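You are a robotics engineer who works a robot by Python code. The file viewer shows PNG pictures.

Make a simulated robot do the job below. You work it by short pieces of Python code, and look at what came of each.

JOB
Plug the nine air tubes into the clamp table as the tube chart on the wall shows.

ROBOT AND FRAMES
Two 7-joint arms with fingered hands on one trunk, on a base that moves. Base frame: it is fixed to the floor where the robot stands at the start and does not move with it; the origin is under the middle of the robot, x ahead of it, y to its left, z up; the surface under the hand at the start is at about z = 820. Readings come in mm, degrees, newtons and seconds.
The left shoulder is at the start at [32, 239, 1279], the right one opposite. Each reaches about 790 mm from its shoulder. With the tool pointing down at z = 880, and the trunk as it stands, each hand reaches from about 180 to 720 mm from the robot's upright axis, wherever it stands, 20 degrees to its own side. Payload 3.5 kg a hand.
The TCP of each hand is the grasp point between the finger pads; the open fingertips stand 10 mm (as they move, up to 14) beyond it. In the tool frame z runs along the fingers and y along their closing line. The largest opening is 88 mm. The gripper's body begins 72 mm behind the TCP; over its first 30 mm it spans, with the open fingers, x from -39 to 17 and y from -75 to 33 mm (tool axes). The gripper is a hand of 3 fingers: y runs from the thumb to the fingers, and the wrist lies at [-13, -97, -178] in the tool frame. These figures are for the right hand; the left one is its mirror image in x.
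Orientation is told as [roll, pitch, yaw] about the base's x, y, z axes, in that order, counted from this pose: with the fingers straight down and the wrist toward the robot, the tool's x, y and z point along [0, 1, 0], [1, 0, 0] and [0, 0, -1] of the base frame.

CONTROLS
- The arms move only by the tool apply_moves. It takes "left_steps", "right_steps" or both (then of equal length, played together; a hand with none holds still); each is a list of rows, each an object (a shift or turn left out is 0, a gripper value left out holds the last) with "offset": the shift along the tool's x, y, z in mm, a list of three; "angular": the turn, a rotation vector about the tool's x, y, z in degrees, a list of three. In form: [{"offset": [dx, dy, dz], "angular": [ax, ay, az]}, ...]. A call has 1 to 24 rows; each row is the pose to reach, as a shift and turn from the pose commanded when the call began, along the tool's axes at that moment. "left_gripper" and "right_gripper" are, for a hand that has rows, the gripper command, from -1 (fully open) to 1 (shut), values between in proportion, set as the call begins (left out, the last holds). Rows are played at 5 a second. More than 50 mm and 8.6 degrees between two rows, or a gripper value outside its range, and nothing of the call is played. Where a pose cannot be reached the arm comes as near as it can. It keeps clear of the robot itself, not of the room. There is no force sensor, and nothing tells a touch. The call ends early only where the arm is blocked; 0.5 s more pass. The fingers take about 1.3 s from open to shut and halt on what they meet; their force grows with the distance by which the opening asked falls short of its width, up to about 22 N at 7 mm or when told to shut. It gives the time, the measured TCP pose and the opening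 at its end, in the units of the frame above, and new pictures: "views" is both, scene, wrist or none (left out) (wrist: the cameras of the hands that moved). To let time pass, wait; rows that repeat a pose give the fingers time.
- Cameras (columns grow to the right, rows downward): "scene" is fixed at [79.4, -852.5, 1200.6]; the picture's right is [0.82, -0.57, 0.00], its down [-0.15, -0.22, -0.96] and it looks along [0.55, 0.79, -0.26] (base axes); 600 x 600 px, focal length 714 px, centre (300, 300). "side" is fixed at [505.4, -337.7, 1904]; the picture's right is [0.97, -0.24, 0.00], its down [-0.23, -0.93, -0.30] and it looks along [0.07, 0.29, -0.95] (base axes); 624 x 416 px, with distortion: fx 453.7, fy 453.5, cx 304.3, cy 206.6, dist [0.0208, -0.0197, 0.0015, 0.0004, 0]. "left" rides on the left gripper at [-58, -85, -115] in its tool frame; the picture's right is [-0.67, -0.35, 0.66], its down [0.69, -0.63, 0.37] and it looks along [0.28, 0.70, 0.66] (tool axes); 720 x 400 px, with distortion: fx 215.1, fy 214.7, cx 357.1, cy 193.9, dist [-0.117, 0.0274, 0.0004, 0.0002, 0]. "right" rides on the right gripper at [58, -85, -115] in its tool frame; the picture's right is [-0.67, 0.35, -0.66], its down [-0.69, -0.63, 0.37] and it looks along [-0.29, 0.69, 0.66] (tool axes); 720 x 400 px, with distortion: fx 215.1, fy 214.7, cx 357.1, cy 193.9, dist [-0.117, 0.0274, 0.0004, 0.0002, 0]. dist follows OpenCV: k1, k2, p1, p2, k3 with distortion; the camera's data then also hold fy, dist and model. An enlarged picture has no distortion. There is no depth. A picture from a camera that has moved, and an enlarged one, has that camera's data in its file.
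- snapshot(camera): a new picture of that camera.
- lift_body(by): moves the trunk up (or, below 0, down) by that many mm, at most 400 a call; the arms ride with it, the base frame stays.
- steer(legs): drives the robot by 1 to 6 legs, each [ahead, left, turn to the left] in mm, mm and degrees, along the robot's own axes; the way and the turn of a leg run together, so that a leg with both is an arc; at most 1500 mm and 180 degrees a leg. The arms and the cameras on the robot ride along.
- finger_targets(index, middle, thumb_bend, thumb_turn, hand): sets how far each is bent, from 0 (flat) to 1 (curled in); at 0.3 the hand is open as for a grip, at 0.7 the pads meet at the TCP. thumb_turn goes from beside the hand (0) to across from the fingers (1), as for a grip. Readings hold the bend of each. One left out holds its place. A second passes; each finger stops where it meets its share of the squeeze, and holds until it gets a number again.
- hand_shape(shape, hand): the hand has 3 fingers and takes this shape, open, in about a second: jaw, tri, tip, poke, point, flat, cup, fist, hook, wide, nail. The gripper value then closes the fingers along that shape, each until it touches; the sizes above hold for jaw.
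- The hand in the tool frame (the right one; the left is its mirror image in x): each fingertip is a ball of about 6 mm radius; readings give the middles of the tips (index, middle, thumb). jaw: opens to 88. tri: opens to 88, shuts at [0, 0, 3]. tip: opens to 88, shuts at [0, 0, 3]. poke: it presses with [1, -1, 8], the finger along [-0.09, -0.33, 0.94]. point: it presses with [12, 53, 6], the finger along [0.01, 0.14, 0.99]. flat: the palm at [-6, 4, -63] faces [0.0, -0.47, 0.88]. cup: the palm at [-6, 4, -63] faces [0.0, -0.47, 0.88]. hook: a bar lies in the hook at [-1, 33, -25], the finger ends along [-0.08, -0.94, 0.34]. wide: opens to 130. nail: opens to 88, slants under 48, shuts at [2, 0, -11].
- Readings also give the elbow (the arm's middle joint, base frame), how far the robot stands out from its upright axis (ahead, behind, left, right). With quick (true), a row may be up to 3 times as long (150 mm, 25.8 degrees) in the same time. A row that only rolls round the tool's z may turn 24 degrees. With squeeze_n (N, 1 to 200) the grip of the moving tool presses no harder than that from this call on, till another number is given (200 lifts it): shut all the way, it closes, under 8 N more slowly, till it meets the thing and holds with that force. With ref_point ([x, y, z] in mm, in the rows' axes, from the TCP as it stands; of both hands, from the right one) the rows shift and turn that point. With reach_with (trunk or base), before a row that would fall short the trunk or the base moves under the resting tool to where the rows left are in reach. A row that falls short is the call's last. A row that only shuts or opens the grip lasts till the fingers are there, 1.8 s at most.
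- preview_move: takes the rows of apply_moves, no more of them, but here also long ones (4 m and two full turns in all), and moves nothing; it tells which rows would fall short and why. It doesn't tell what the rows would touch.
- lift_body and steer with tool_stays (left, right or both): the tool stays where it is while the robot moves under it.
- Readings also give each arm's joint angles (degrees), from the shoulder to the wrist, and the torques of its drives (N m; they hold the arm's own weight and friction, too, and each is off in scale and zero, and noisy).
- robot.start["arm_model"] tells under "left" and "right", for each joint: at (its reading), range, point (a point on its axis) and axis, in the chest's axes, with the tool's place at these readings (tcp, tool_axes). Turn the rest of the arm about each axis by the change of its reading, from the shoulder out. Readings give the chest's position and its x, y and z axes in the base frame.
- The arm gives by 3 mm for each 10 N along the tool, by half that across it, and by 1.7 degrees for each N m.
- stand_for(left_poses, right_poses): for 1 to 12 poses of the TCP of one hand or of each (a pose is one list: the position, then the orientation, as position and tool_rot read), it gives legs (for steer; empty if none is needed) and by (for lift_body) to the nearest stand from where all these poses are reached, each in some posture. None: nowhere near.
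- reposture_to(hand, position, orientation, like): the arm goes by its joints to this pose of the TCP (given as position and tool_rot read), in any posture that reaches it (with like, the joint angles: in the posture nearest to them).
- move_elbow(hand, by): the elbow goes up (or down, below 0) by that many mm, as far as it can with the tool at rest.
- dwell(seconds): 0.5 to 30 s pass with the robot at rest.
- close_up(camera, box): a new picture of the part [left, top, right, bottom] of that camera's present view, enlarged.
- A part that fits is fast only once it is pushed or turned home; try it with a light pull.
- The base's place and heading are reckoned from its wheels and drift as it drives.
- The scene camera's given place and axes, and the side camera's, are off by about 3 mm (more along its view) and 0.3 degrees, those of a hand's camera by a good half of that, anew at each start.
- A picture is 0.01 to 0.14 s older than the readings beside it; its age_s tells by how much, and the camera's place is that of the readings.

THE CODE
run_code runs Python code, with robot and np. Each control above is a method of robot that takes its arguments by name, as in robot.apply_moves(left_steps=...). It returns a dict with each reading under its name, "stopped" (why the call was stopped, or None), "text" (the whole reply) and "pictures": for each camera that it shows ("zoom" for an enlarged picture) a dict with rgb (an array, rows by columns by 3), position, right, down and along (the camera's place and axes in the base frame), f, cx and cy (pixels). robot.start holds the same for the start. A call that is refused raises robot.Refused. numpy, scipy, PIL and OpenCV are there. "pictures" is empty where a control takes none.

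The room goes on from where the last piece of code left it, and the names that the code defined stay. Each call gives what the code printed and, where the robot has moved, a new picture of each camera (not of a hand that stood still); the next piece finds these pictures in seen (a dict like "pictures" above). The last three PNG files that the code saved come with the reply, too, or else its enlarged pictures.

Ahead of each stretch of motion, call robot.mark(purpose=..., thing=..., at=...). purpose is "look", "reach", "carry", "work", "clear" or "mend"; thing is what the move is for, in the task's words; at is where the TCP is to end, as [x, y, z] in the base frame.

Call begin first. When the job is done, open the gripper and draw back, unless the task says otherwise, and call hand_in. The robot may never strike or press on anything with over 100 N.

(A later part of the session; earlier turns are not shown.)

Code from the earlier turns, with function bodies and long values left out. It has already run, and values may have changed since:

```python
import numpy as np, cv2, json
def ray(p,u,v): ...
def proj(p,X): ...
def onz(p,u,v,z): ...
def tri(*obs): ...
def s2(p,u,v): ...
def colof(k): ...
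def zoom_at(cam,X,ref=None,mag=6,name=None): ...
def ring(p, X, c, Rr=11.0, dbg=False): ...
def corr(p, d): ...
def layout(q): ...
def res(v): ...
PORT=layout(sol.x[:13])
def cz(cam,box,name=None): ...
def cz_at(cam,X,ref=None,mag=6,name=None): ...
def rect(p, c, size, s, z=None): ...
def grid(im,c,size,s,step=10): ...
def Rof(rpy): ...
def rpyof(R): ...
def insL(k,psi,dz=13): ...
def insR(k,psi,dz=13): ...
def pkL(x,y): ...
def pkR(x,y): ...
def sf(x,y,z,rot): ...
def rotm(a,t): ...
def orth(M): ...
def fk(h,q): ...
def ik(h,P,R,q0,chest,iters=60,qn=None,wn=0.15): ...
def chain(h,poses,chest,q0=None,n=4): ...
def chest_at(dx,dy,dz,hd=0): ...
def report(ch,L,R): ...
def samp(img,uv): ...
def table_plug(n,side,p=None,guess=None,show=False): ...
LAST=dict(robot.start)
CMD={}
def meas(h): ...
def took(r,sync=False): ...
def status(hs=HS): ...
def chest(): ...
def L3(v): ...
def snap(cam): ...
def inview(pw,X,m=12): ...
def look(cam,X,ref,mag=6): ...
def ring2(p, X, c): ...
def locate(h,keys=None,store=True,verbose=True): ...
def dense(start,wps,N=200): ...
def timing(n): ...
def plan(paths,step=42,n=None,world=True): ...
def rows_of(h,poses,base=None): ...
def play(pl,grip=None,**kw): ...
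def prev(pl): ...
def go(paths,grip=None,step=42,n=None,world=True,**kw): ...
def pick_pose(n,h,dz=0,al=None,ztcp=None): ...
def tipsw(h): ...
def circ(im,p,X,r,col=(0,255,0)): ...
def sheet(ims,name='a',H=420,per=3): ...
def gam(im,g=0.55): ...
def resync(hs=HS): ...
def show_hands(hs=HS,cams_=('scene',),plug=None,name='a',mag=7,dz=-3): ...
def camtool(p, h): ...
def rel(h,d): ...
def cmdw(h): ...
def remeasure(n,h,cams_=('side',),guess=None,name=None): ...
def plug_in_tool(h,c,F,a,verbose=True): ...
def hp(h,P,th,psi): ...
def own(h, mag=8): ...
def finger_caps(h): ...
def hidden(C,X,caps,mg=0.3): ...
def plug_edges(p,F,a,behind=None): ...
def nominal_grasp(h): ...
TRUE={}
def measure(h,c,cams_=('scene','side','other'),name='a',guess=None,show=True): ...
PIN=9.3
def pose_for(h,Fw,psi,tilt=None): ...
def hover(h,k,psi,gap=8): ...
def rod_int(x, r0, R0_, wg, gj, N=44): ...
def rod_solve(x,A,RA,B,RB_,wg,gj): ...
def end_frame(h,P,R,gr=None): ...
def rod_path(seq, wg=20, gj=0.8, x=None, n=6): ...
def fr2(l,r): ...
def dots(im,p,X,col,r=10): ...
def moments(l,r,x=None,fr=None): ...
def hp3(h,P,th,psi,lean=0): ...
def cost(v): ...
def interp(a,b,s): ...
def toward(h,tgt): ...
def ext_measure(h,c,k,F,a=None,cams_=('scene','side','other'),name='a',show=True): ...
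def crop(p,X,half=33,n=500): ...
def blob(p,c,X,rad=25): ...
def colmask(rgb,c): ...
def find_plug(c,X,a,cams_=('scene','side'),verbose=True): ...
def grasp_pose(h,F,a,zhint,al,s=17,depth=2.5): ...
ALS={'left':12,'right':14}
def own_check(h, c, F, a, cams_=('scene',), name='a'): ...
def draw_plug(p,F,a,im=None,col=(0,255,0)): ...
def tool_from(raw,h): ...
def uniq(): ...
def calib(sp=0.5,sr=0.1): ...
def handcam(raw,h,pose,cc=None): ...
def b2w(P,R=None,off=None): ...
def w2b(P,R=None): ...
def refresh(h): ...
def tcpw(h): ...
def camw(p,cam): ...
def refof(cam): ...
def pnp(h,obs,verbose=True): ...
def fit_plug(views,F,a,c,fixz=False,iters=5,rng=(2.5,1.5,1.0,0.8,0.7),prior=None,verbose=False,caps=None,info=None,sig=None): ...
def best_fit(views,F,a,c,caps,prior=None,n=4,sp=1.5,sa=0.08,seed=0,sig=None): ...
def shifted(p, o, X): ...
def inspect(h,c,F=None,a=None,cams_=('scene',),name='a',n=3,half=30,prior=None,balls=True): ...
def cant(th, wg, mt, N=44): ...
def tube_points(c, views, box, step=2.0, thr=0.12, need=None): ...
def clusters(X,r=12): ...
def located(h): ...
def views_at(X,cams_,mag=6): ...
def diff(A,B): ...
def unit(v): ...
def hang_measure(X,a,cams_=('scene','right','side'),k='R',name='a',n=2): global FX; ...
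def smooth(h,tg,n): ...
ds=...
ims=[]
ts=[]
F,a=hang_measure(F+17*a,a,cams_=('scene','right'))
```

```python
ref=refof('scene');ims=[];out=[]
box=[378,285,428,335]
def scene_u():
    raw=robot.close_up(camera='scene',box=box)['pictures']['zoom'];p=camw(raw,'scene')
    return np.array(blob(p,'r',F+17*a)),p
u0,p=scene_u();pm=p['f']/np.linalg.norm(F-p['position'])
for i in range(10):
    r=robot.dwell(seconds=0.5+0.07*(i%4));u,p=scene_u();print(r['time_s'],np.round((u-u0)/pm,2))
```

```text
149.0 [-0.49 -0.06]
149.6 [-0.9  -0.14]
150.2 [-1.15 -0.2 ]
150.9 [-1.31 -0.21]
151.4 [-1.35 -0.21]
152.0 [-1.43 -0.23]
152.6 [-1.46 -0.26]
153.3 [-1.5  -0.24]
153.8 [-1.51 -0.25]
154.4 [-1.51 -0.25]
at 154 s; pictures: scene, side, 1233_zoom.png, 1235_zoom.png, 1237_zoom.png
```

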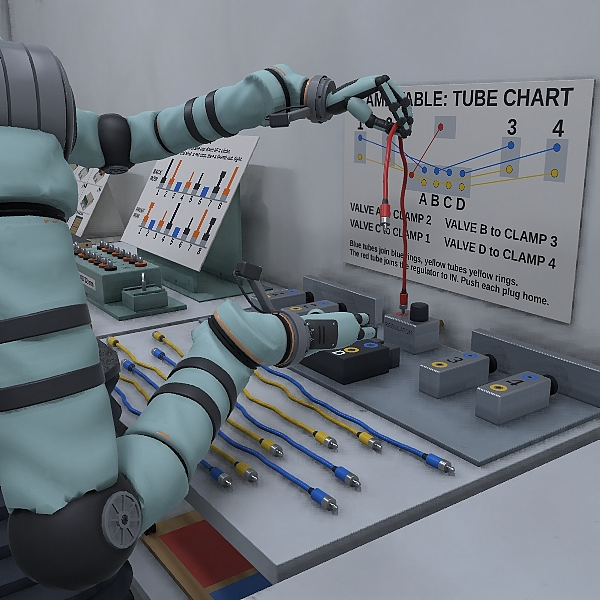

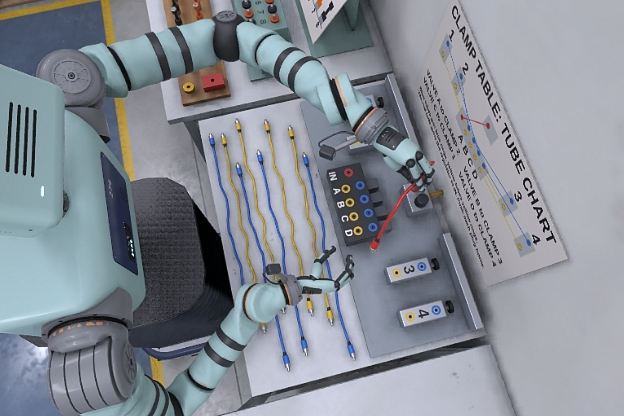

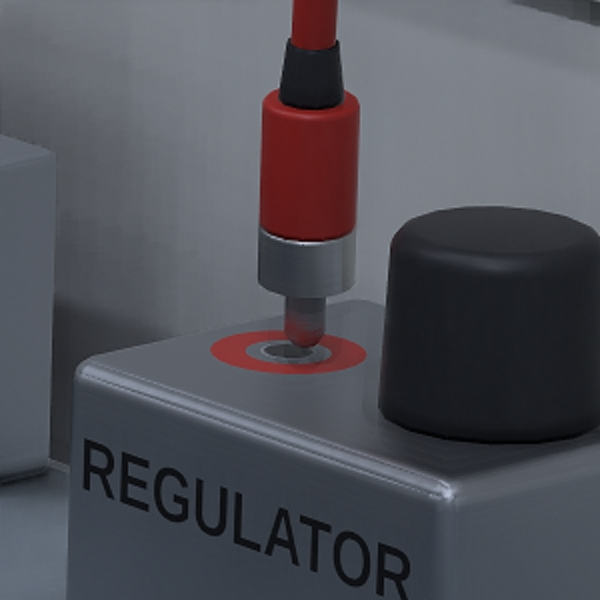

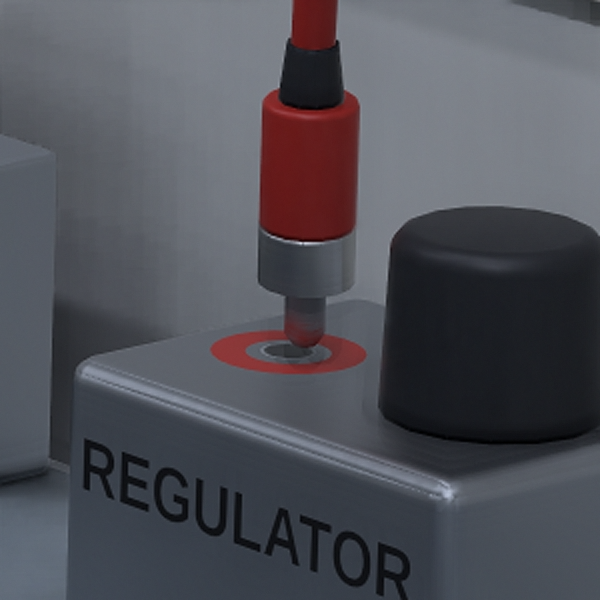

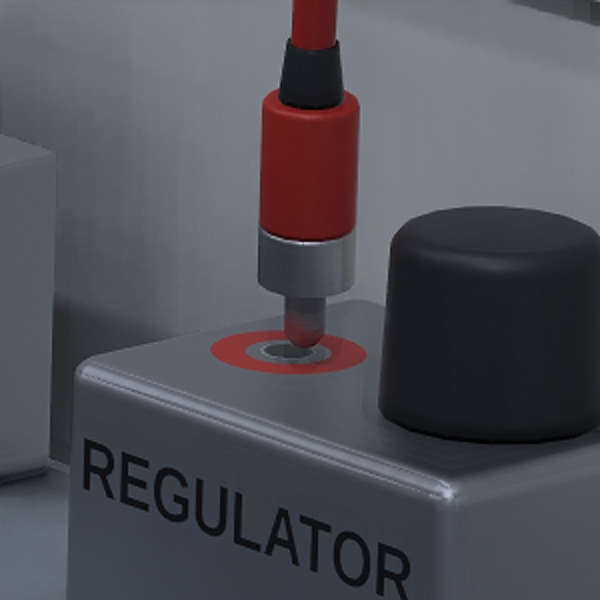

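```python
F,a=hang_measure(F+[0,2,0]+17*a,a,cams_=('scene','right'),name=None)
e=F-PIN*a-PORT['R'];d=np.array([-e[0],-e[1],-(e[2]-1.2)]);print(d)
if np.linalg.norm(d)<6:
    robot.mark(purpose='carry',thing='red tube plug into the regulator port',at=L3(rel('left',d)[0]))
    play({'left':[rel('left',d*s) for s in (0.4,0.8,1)]});took(robot.dwell(seconds=4));status(('left',))
    F,a=hang_measure(F+d+17*a,a,cams_=('scene','right'))
```

```text
score 65/90 F [846.05 -47.95 888.99] tilt [-5.22 -5.15] tip-port [ 0.12 -2.93  2.23] [-0.1  -0.01  0.03 -0.06]
[-0.12  2.93 -1.03]
t 159.5 stopped None base [160.8, -53.7, -0.3] chest [159.0, -51.0, 1204.3]
  left [759.7, -123.9, 1170.3] [-0.6, -48.0, -54.5] open 0.1 q [73.4, 35.3, -49.3, 88.2, 64.8, -25.2, 22.5] elbow [497.4, 272.8, 1145.9] cmd [ 760.95 -122.   1171.07] [  0.   -48.   -54.86]
score 66/90 F [845.9  -45.15 887.25] tilt [-5.53 -5.33] tip-port [ 0.02 -0.1   0.5 ] [-0.09 -0.02  0.04 -0.04]
at 160 s; pictures: scene, side, a.png
```

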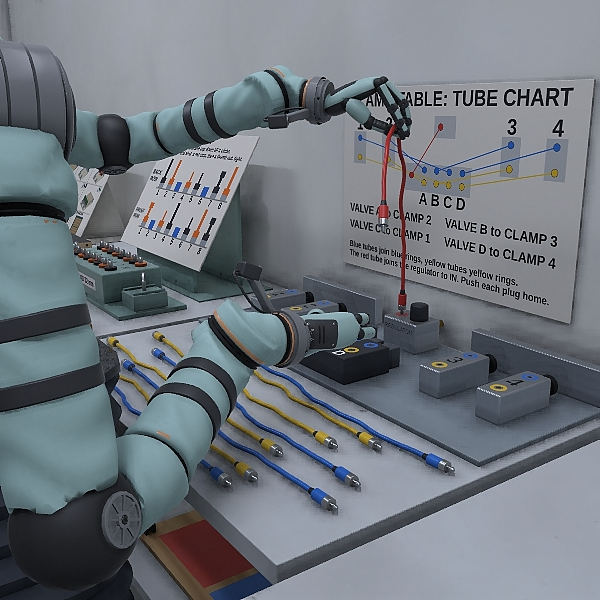

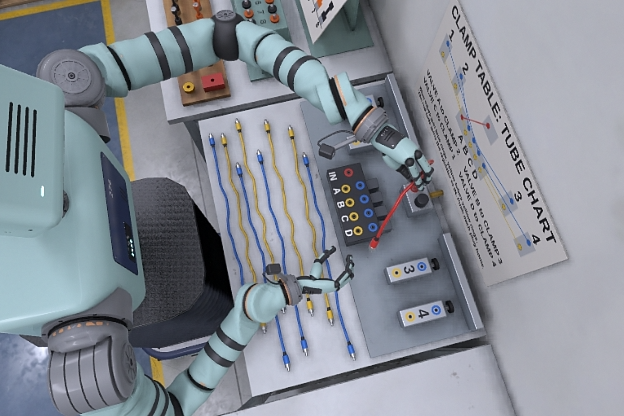

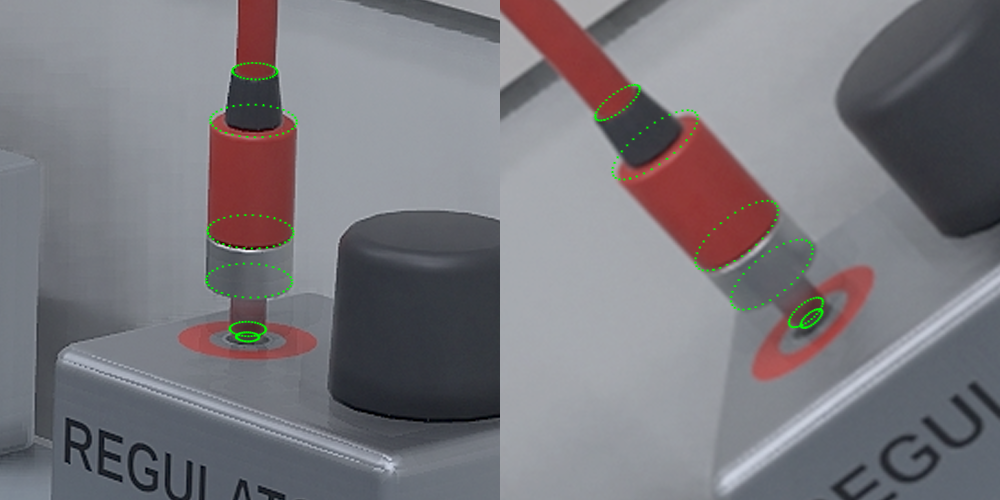

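```python
robot.mark(purpose='carry',thing='red tube plug into the regulator port',at=L3(rel('left',[0,0,-11])[0]))
play({'left':[rel('left',[0,0,-z]) for z in (1,2.2,3.6,5,6.5,8,9.5,11)]});took(robot.dwell(seconds=1.5));status(('left',))
F,a=hang_measure(F+[0,0,-6]+17*a,a,cams_=('scene','right'))
```

```text
t 163.3 stopped None base [160.8, -53.7, -0.3] chest [159.0, -51.0, 1204.3]
  left [759.7, -123.4, 1159.2] [-0.6, -48.0, -54.5] open 0.1 q [72.1, 34.9, -49.4, 88.3, 63.7, -24.4, 22.0] elbow [492.9, 273.5, 1141.8] cmd [ 760.95 -122.   1160.07] [  0.   -48.   -54.86]
score 66/90 F [852.99 -38.18 886.96] tilt [-4.68 -3.65] tip-port [6.98 6.6  0.17] [-0.08 -0.03  0.04 -0.03]
at 163 s; pictures: scene, left, side, a.png
```

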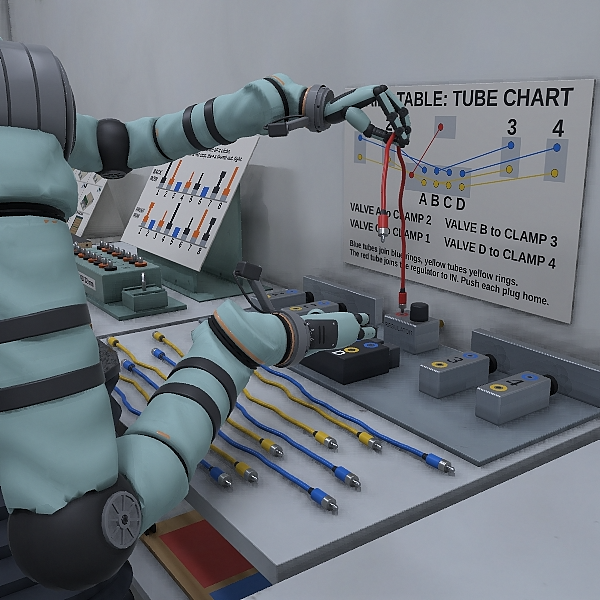

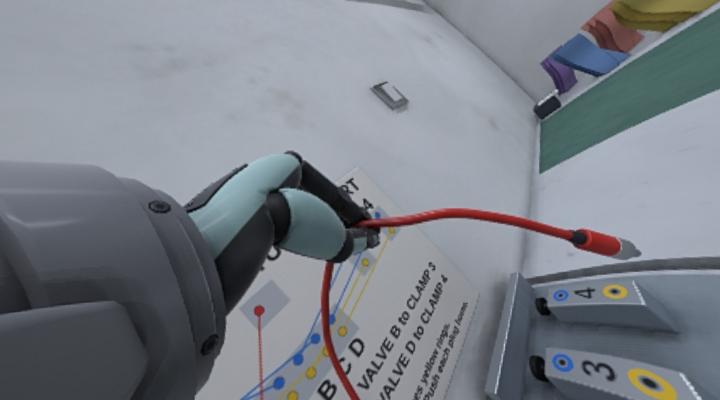

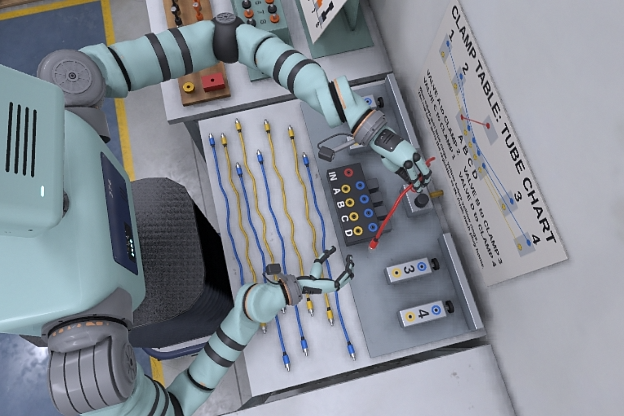

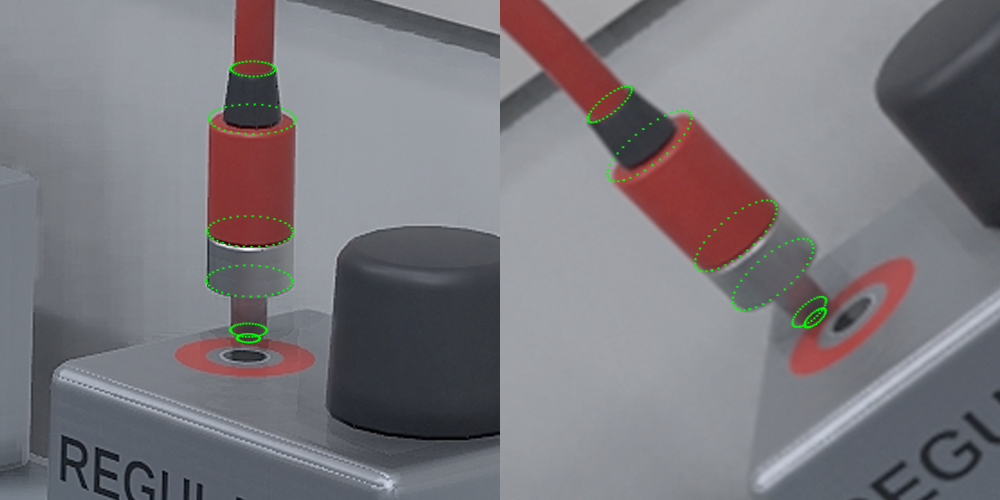

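```python
ALS['right']=10
ring0=(np.array([760.95,-122.,1171.07]),CMD['left'][1]);ring0w=b2w(*ring0)
sh=PORT['IN']-PORT['R']+[0,0,12]
Pl,Rl=cmdw('left')
Lw=[(Pl+[0,0,24],Rl),(ring0w[0]+sh*0.5+[0,0,22],Rl),(ring0w[0]+sh,Rl)]
aB=unit(np.array([-0.096,-0.093,1]));FB=PORT['IN']+[0,0,12.5]+PIN*aB
for psi in (45,55):
    zh=hp('right',[0,0,0],90,psi)[1][:,2]
    G=grasp_pose('right',FB,np.array([0,0,1.]),zh,10,s=17,depth=4)
    pre=(G[0]-32*G[1][:,2],G[1])
    print(psi,G[0],rpyof(G[1]))
    pl=plan({'left':Lw,'right':[pre]},step=26)
    prev(pl)
    pl2=plan({'right':[pre,G,(G[0]+[0,0,-24],G[1])]},step=40);prev(pl2)
```

```text
45 [703.62  33.45 906.92] [ 80.   0. -45.]
9 rows; every row is in reach
left fingertips at the last pose, as now bent (base frame): [[620.0, -47.0, 1172.0], [630.0, -37.0, 1171.0], [621.0, -40.0, 1169.0]]
right fingertips at the last pose, as now bent (base frame): [[695.0, 0.0, 918.0], [694.0, -2.0, 904.0], [667.0, 25.0, 913.0]]
8 rows; every row is in reach
right fingertips at the last pose, as now bent (base frame): [[718.0, 22.0, 888.0], [717.0, 20.0, 874.0], [689.0, 48.0, 883.0]]
55 [703.14  33.94 906.92] [ 80.   0. -55.]
9 rows; right hand would fall short: row 9 (row 9: the arm would meet the robot's body; short by 8.0 mm and 0.0 degrees; another posture of the arm reaches the last pose; with reach_with the robot looks for a place from which the rows are in reach)
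left fingertips at the last pose, as now bent (base frame): [[620.0, -47.0, 1172.0], [630.0, -37.0, 1171.0], [621.0, -40.0, 1169.0]]
right fingertips at the last pose, as now bent (base frame): [[689.0, 2.0, 918.0], [688.0, 0.0, 904.0], [666.0, 32.0, 913.0]]
8 rows; right hand would fall short: row 6, 7, 8 (row 6: the arm would meet the robot's body; short by 20.0 mm and 1.0 degrees; another posture of the arm reaches the last pose; with reach_with the robot looks for a place from which the rows are in reach)
right fingertips at the last pose, as now bent (base frame): [[715.0, 20.0, 888.0], [714.0, 18.0, 874.0], [692.0, 50.0, 883.0]]
at 163 s; pictures: scene, side
```

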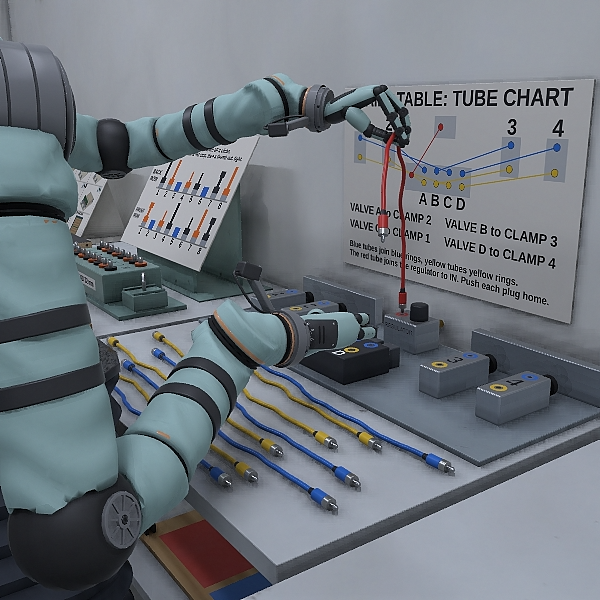

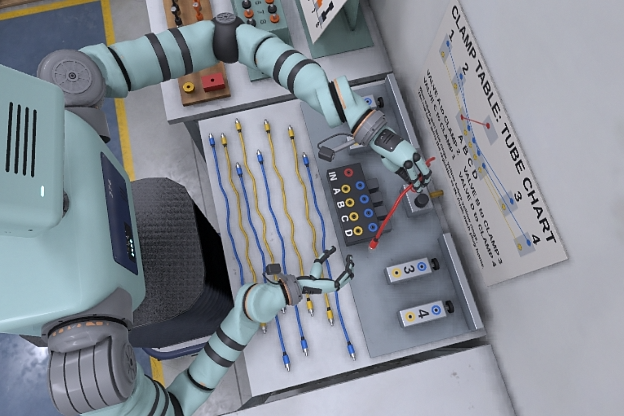

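```python
psi=42
zh=hp('right',[0,0,0],90,psi)[1][:,2]
G=grasp_pose('right',FB,np.array([0,0,1.]),zh,10,s=17,depth=4)
pre=(G[0]-32*G[1][:,2],G[1])
pl=plan({'left':Lw,'right':[pre]},step=22)
robot.mark(purpose='carry',thing='red tube plug to the IN port',at=L3(w2b(Lw[-1][0])))
play(pl,grip={'right':0.35});took(robot.dwell(seconds=3.5));status()
F,a=hang_measure(FB+17*aB,aB,cams_=('scene','right','side'),k='IN')
```

```text
t 170.4 stopped None base [160.8, -53.7, -0.3] chest [157.6, -50.5, 1205.1]
  left [622.3, -41.2, 1174.3] [-0.6, -48.0, -54.4] open 0.1 q [54.0, 51.3, -35.2, 127.6, 54.2, -41.6, 45.6] elbow [426.9, 372.9, 1109.3] cmd [ 621.05  -40.85 1173.04] [  0.   -48.   -54.86]
  right [682.5, 8.9, 912.0] [79.8, -0.2, -41.6] open 27.9 q [17.8, -1.2, -39.0, 89.5, -45.3, -44.4, 158.7] elbow [287.3, -260.1, 914.4] cmd [681.34   9.67 912.97] [ 80.     0.   -41.86]
Traceback (most recent call last):
  File "code91", line 9, in <module>
    F,a=hang_measure(FB+17*aB,aB,cams_=('scene','right','side'),k='IN')
        ~~~~~~~~~~~~^^^^^^^^^^^^^^^^^^^^^^^^^^^^^^^^^^^^^^^^^^^^^^^^^^^
  File "code74", line 9, in hang_measure
    V=views_at(X,cams_,6);bl=[blob(p,'r',X) for p in V];M,e=tri(*[(p,*b) for p,b in zip(V[:2],bl[:2])])
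                                                                  ^^^^^^
TypeError: Value after * must be an iterable, not NoneType
at 170 s; pictures: scene, right, left, side, 1337_zoom.png, 1339_zoom.png, 1340_zoom.png
```

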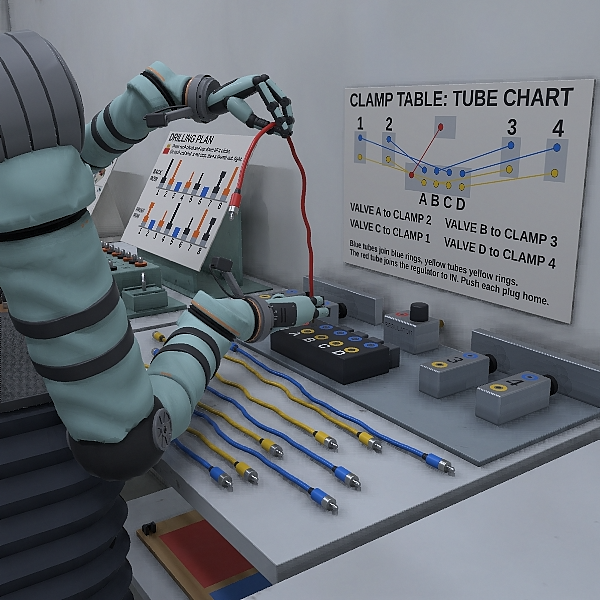

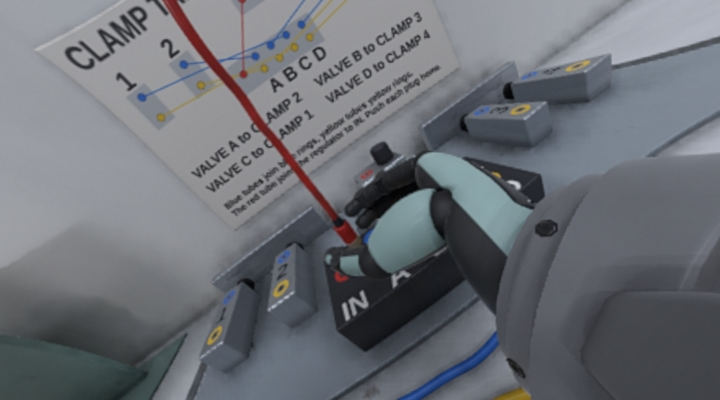

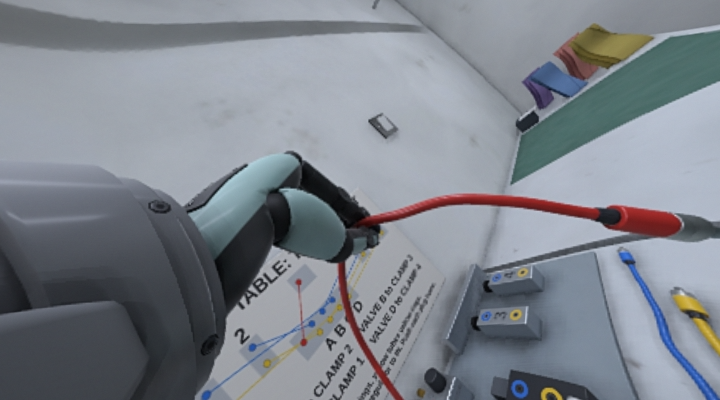

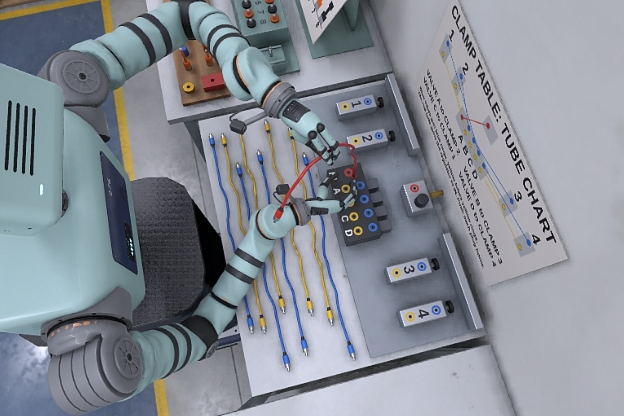

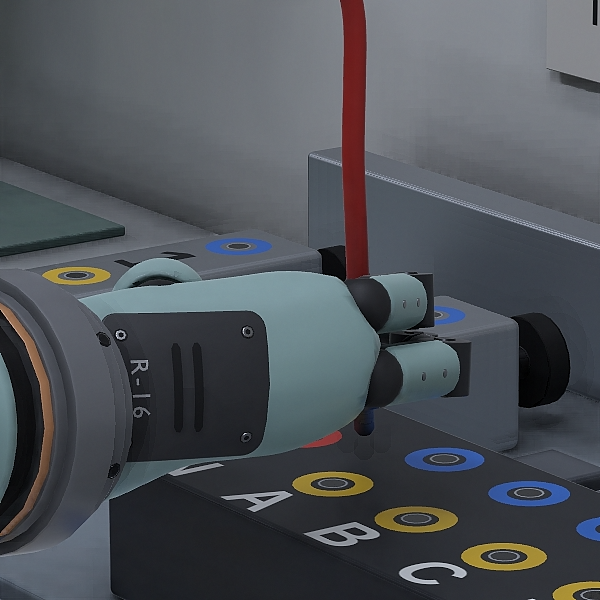

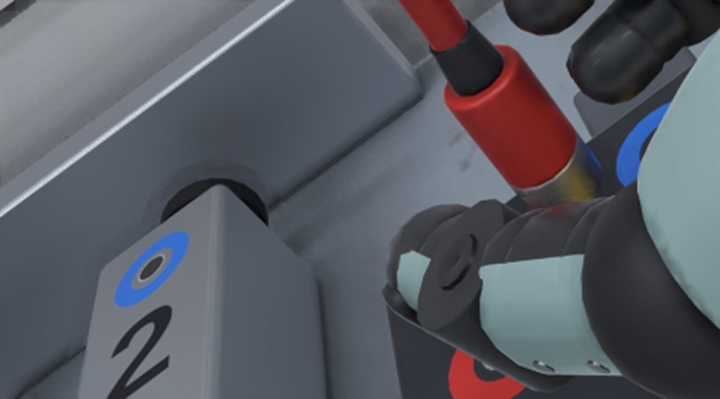

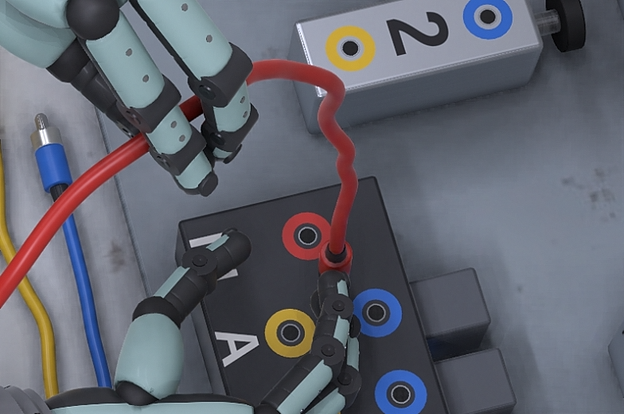

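```python
FX={'right':located('right')}
X=np.array([712,18,905.])
V=views_at(X,('right','side'),6);bl=[blob(p,'r',X) for p in V];print(bl)
sheet([dots(crop(p,X,45)['rgb'],crop(p,X,45),X,(0,255,0),3) if False else crop(p,X,45)['rgb'] for p in V],'b',H=600)
M,e=tri(*[(p,*b) for p,b in zip(V,bl)]);print(M,e)
sc_,F,a,nn,inf=best_fit(V,M-17*aB,aB,'r',finger_caps('right'),n=3,sig=[0.2]*2);print(sc_,nn,F,np.degrees(a[:2]))
P,R=TRUE['right'];print('in tool',R.T@(F+17*a-P),np.array(LAST['right_fingertips']))
sheet([draw_plug(crop(shifted(p,o,M),F+5*a,38),F,a) for p,o in zip(V,inf['off'])],'a',H=600)
```

```text
[array([425.44, 223.88]), array([304.11, 200.36])]
[710.49  18.74 897.16] [5.12, 5.12]
62.233616840567265 73 [710.44  14.47 882.28] [-5.19 -3.  ]
in tool [-8.15 15.95 22.62] [[  5.1  19.7   2.7]
 [ -9.5  19.5   2.7]
 [ -0.2 -21.3   1.8]]
at 170 s; pictures: b.png, a.png
```

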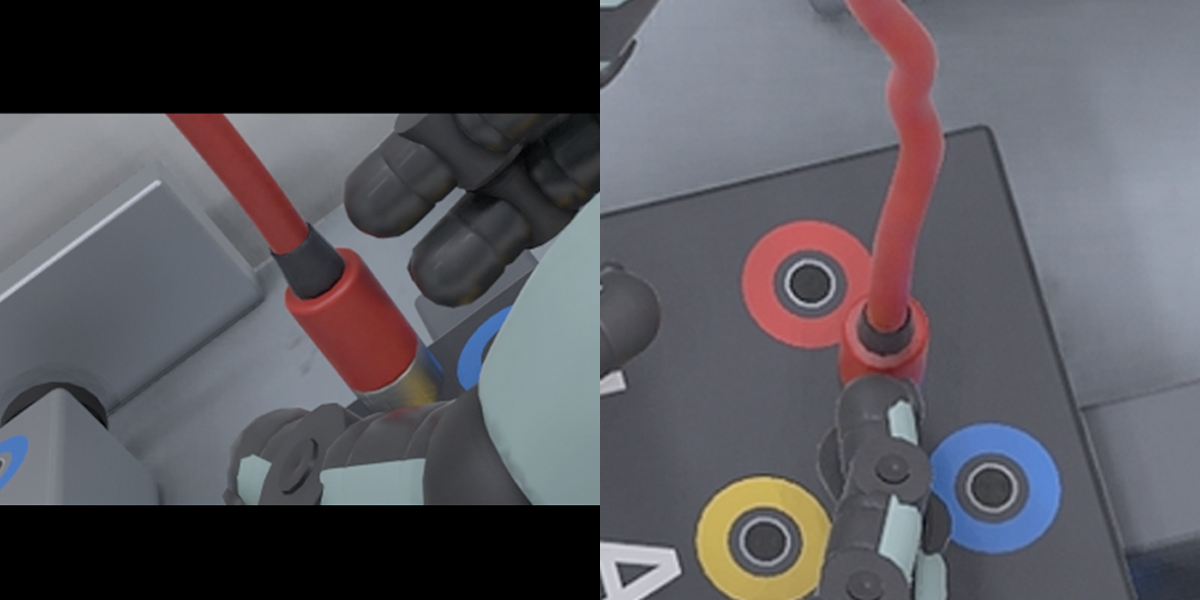

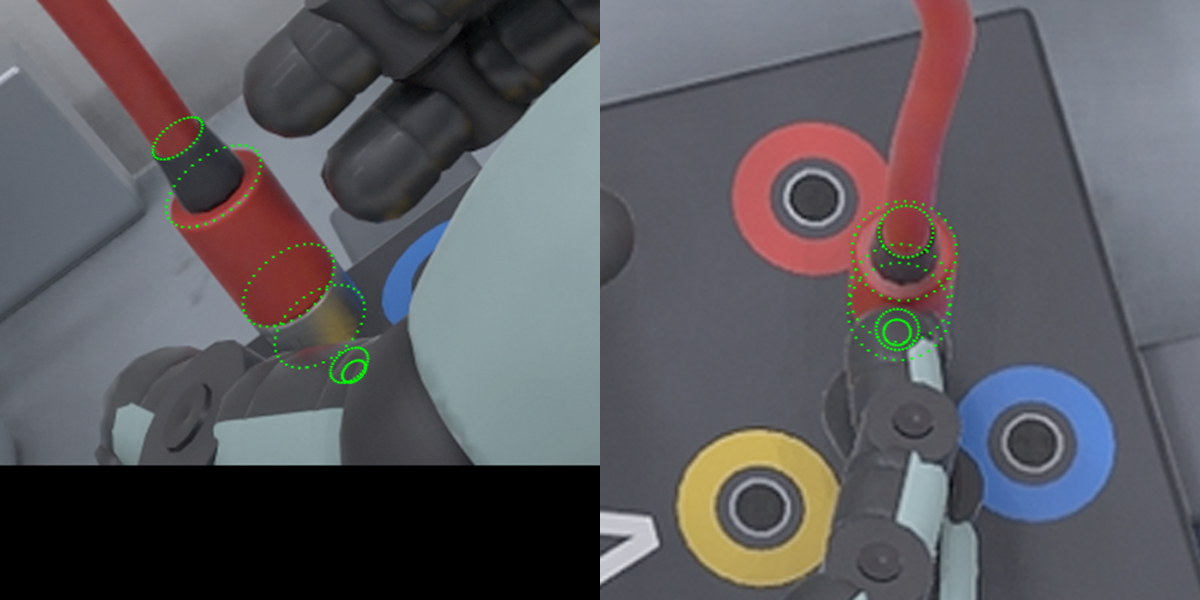

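```python
ALS['right']=8
G=grasp_pose('right',F,a,zh,8,s=17,depth=4.0);print(G[0],rpyof(G[1]))
Gc=toward('right',G)
pl=plan({'right':[(Gc[0]-19*Gc[1][:,2],Gc[1]),Gc]},step=10)
r=prev(pl)
if 'every row' in r['text']:
    robot.mark(purpose='reach',thing='red tube plug',at=L3(w2b(Gc[0])))
    play(pl,grip={'right':0.45});status(('right',))
    F,a=inspect('right','r',F,a,cams_=('side',),n=2)
```

```text
[706.47  10.4  899.36] [ 87.7   -1.89 -41.67]
8 rows; right hand would fall short: row 6, 7, 8 (row 6: joint 7 at its end (1 is at the shoulder); short by 9.0 mm and 1.0 degrees; another posture of the arm reaches the last pose; with reach_with the robot looks for a place from which the rows are in reach)
right fingertips at the last pose, as now bent (base frame): [[722.0, 0.0, 907.0], [722.0, -1.0, 893.0], [690.0, 26.0, 901.0]]
at 170 s; pictures: scene, side
```

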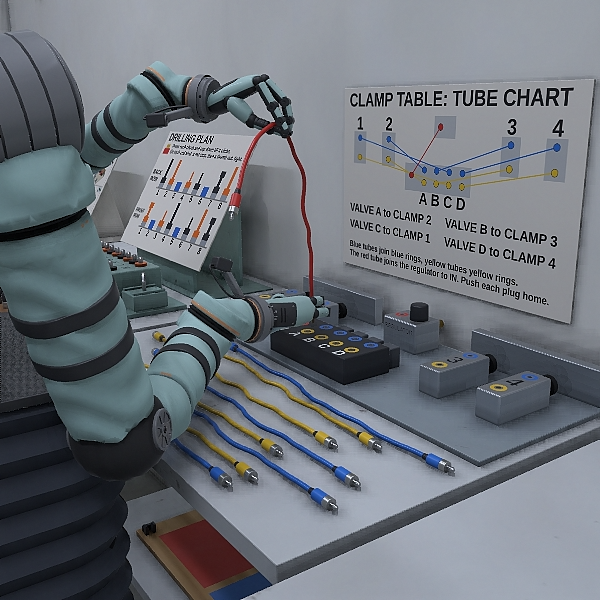

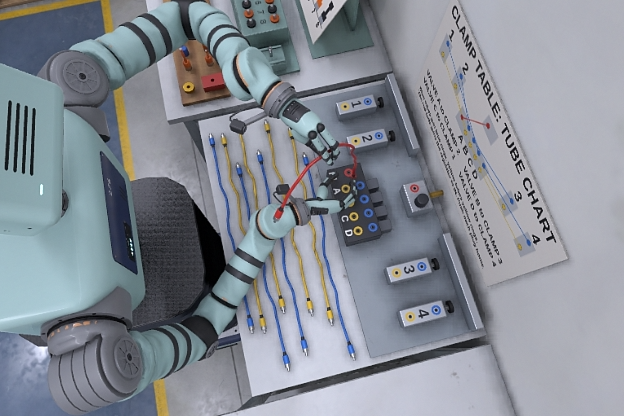

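```python
def okp(pl):
    n=len(next(iter(pl.values())));idx=list(range(n)) if n<=24 else [int(round(x)) for x in np.linspace(0,n-1,24)]
    t=robot.preview_move(**{h+'_steps':rows_of(h,[ps[i] for i in idx]) for h,ps in pl.items()})['text'].split('\n')[0]
    return ('every row' in t),t
for al in (10,12,14):
  for psi in (42,46,50):
    zh=hp('right',[0,0,0],90,psi)[1][:,2]
    G=grasp_pose('right',F,a,zh,al,s=17,depth=4.0);Gc=toward('right',G)
    I=grasp_pose('right',PORT['IN']+[0,0,-5],np.array([0,0,1.]),zh,al,s=17,depth=4.0)
    pl=plan({'right':[(Gc[0]-19*Gc[1][:,2],Gc[1]),Gc,(I[0]+[0,0,22],I[1]),I]},step=10)
    print(al,psi,okp(pl))
```

```text
10 42 (False, "right hand would fall short: row 7, 8, 9, 10, 11, 12, 13 (row 7: the arm would meet the robot's body; short by 10.0 mm and 1.0 degrees; another posture of the arm reaches the last pose; with reach_with the robot looks for a place from which the rows are in reach)")
10 46 (False, "right hand would fall short: row 5, 6, 7, 8, 9, 10, 11, 12, 13 (row 5: the arm would meet the robot's body; short by 4.0 mm and 1.0 degrees; another posture of the arm reaches the last pose; with reach_with the robot looks for a place from which the rows are in reach)")
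10 50 (False, 'right hand would fall short: row 7, 8, 9, 10, 11, 12, 13, 14, 15 (row 7: joint 7 at its end (1 is at the shoulder); short by 10.0 mm and 2.0 degrees; another posture of the arm reaches the last pose; with reach_with the robot looks for a place from which the rows are in reach)')
12 42 (True, 'every row is in reach')
12 46 (False, "right hand would fall short: row 7, 8, 9, 10, 11, 12, 13 (row 7: the arm would meet the robot's body; short by 10.0 mm and 1.0 degrees; another posture of the arm reaches the last pose; with reach_with the robot looks for a place from which the rows are in reach)")
12 50 (False, "right hand would fall short: row 6, 7, 8, 9, 10, 11, 12, 13, 14 (row 6: the arm would meet the robot's body; short by 5.0 mm and 1.0 degrees; another posture of the arm reaches the last pose; with reach_with the robot looks for a place from which the rows are in reach)")
14 42 (True, 'every row is in reach')
14 46 (True, 'every row is in reach')
14 50 (False, "right hand would fall short: row 7, 8, 9, 10, 11, 12, 13, 14 (row 7: the arm would meet the robot's body; short by 5.0 mm and 0.0 degrees; another posture of the arm reaches the last pose; with reach_with the robot looks for a place from which the rows are in reach)")
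at 170 s; pictures: scene, side
```

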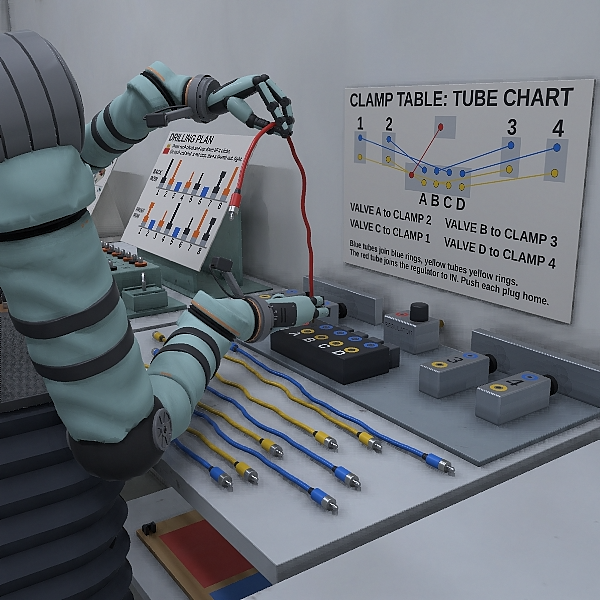

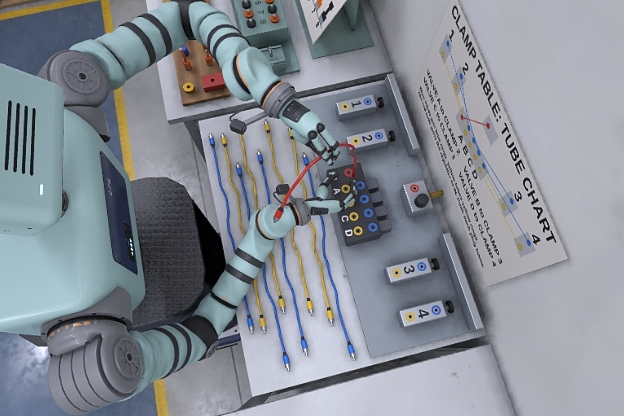

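```python
for al in (8,10,11):
  for psi in (30,34,38):
    zh=hp('right',[0,0,0],90,psi)[1][:,2]
    G=grasp_pose('right',F,a,zh,al,s=17,depth=4.0);Gc=toward('right',G)
    I=grasp_pose('right',PORT['IN']+[0,0,-6],np.array([0,0,1.]),zh,al,s=17,depth=4.0)
    pl=plan({'right':[(Gc[0]-19*Gc[1][:,2],Gc[1]),Gc,(I[0]+[0,0,22],I[1]),I]},step=10)
    o=okp(pl);print(al,psi,o[0],o[1][30:130])
```

```text
8 30 True 
8 34 True 
8 38 False ow 7, 8, 9, 10, 11, 12, 13, 14 (row 7: the arm would meet the robot's body; short by 6.0 mm and 0.0 
10 30 True 
10 34 True 
10 38 True 
11 30 True 
11 34 True 
11 38 True
at 170 s; pictures: scene, side
```

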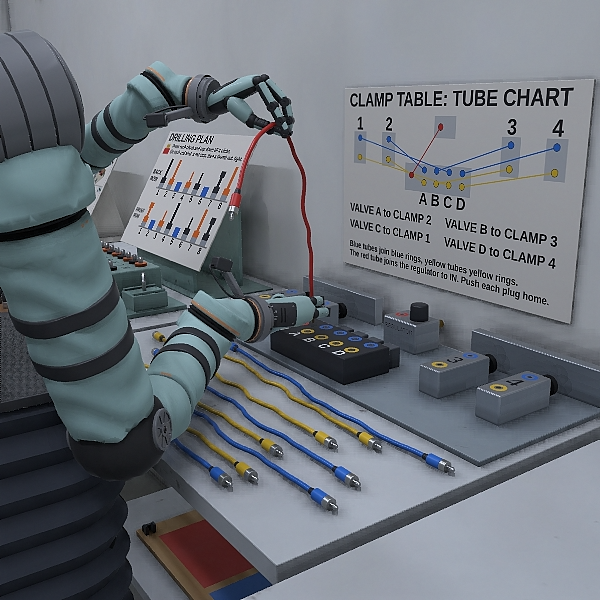

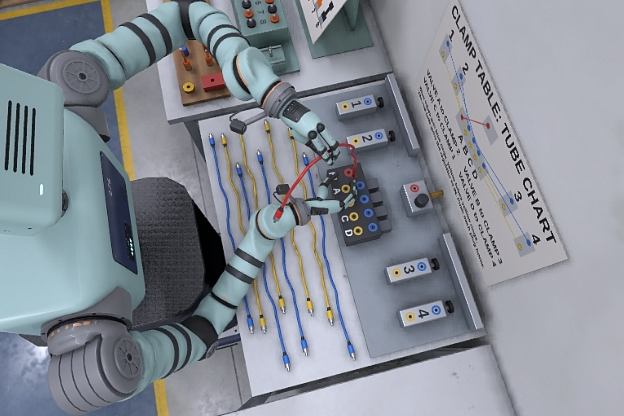

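```python
al=8;psi=32;ALS['right']=al
zh=hp('right',[0,0,0],90,psi)[1][:,2]
G=grasp_pose('right',F,a,zh,al,s=17,depth=4.0);Gc=toward('right',G)
pl=plan({'right':[(Gc[0]-19*Gc[1][:,2],Gc[1]),Gc]},step=12)
robot.mark(purpose='reach',thing='red tube plug',at=L3(w2b(Gc[0])))
play(pl,grip={'right':0.45});status(('right',))
F,a=inspect('right','r',F,a,cams_=('side','scene'),n=2)
```

```text
t 172.7 stopped None base [160.8, -53.7, -0.3] chest [157.8, -50.5, 1204.9]
  right [703.4, 11.6, 902.2] [87.5, -2.6, -31.5] open 24.8 q [18.8, -3.0, -29.6, 78.7, -74.5, -16.1, 173.1] elbow [292.4, -253.6, 915.1] cmd [705.27  11.07 901.19] [ 87.47  -2.69 -31.68]
  pnp right 10 d [ 0.73 -0.56 -1.   -0.08 -0.03 -0.04] rms 0.22
  right score 75/100 {'right': 37, 'side': 35, 'scene': 28} off [-0.02 -0.08 -0.1  -0.03  0.03  0.06] sd [0.19 0.17 0.18 0.1  0.13]
    F [709.61  14.97 882.  ] a [-0.08 -0.05  1.  ] | s at TCP 18.6 yz [0.77 3.72] alpha 7.6 side 0.2
at 173 s; pictures: scene, right, side, a.png
```

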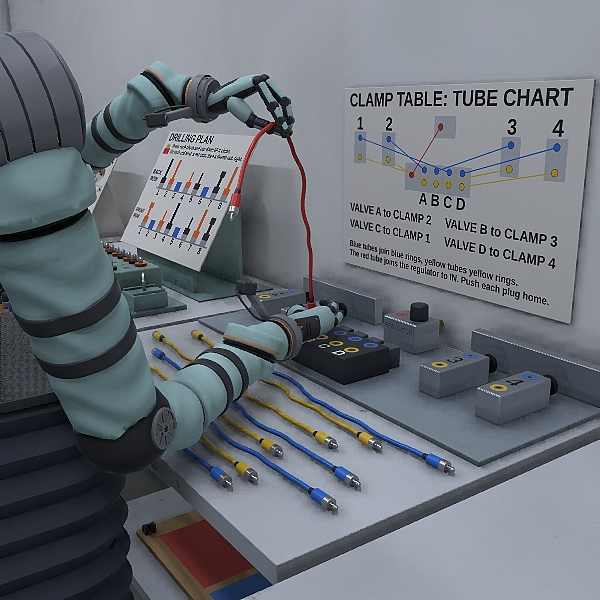

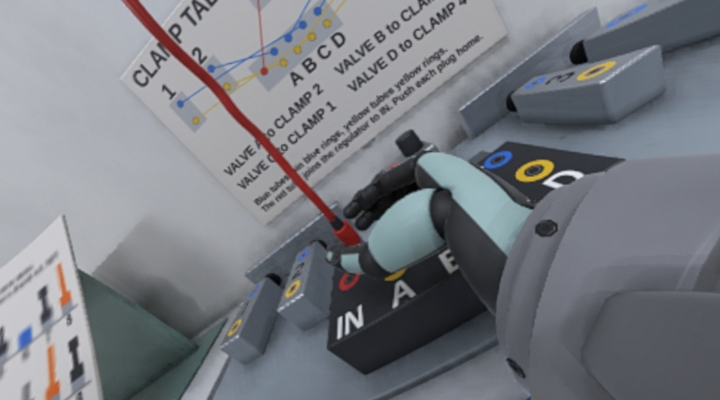

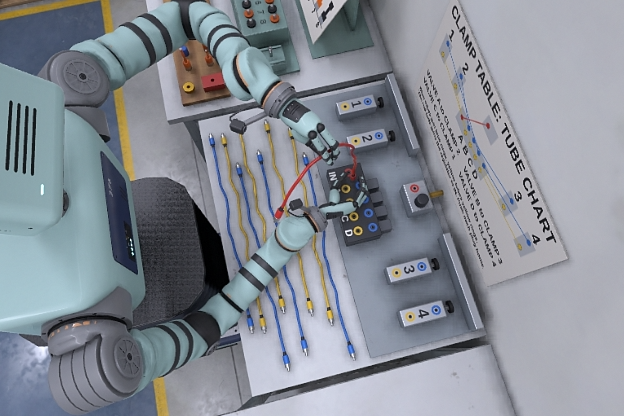

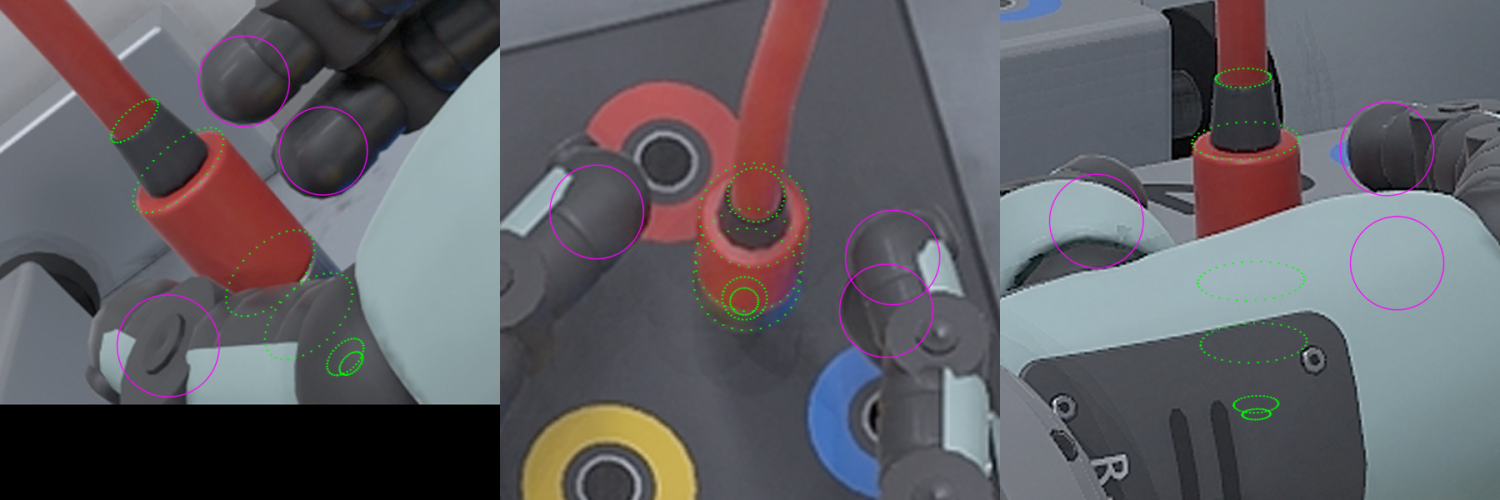

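```python
robot.mark(purpose='reach',thing='red tube plug',at=L3(rel('right',[0,0,-1.2])[0]))
play({'right':[rel('right',[0,0,-1.2])]})
play({'right':[CMD['right']]},grip={'right':1},squeeze_n=5);print(LAST['right_opening'],LAST['right_fingertips'])
play({'right':[CMD['right']]},grip={'right':1},squeeze_n=11);print(LAST['right_opening'],LAST['right_fingertips'])
F,a=inspect('right','r',F,a,cams_=('side','scene'),n=2)
```

```text
7.1 [[4.7, 8.1, 4.0], [-8.2, 7.6, 3.9], [0.1, -13.1, 2.8]]
5.6 [[3.8, 7.2, 4.2], [-9.6, 7.9, 3.4], [0.1, -13.1, 2.8]]
  pnp right 11 d [-0.33 -1.34 -1.89 -0.07 -0.02 -0.08] rms 0.24
  right score 62/70 {'right': 28, 'side': 23, 'scene': 19} off [ 0.09 -0.08 -0.12 -0.14  0.05  0.04] sd [0.2  0.17 0.18 0.1  0.15]
    F [708.31  17.33 881.61] a [-0.1  -0.03  0.99] | s at TCP 16.9 yz [-2.22  6.32] alpha 7.0 side -1.1
at 175 s; pictures: scene, right, side, a.png
```

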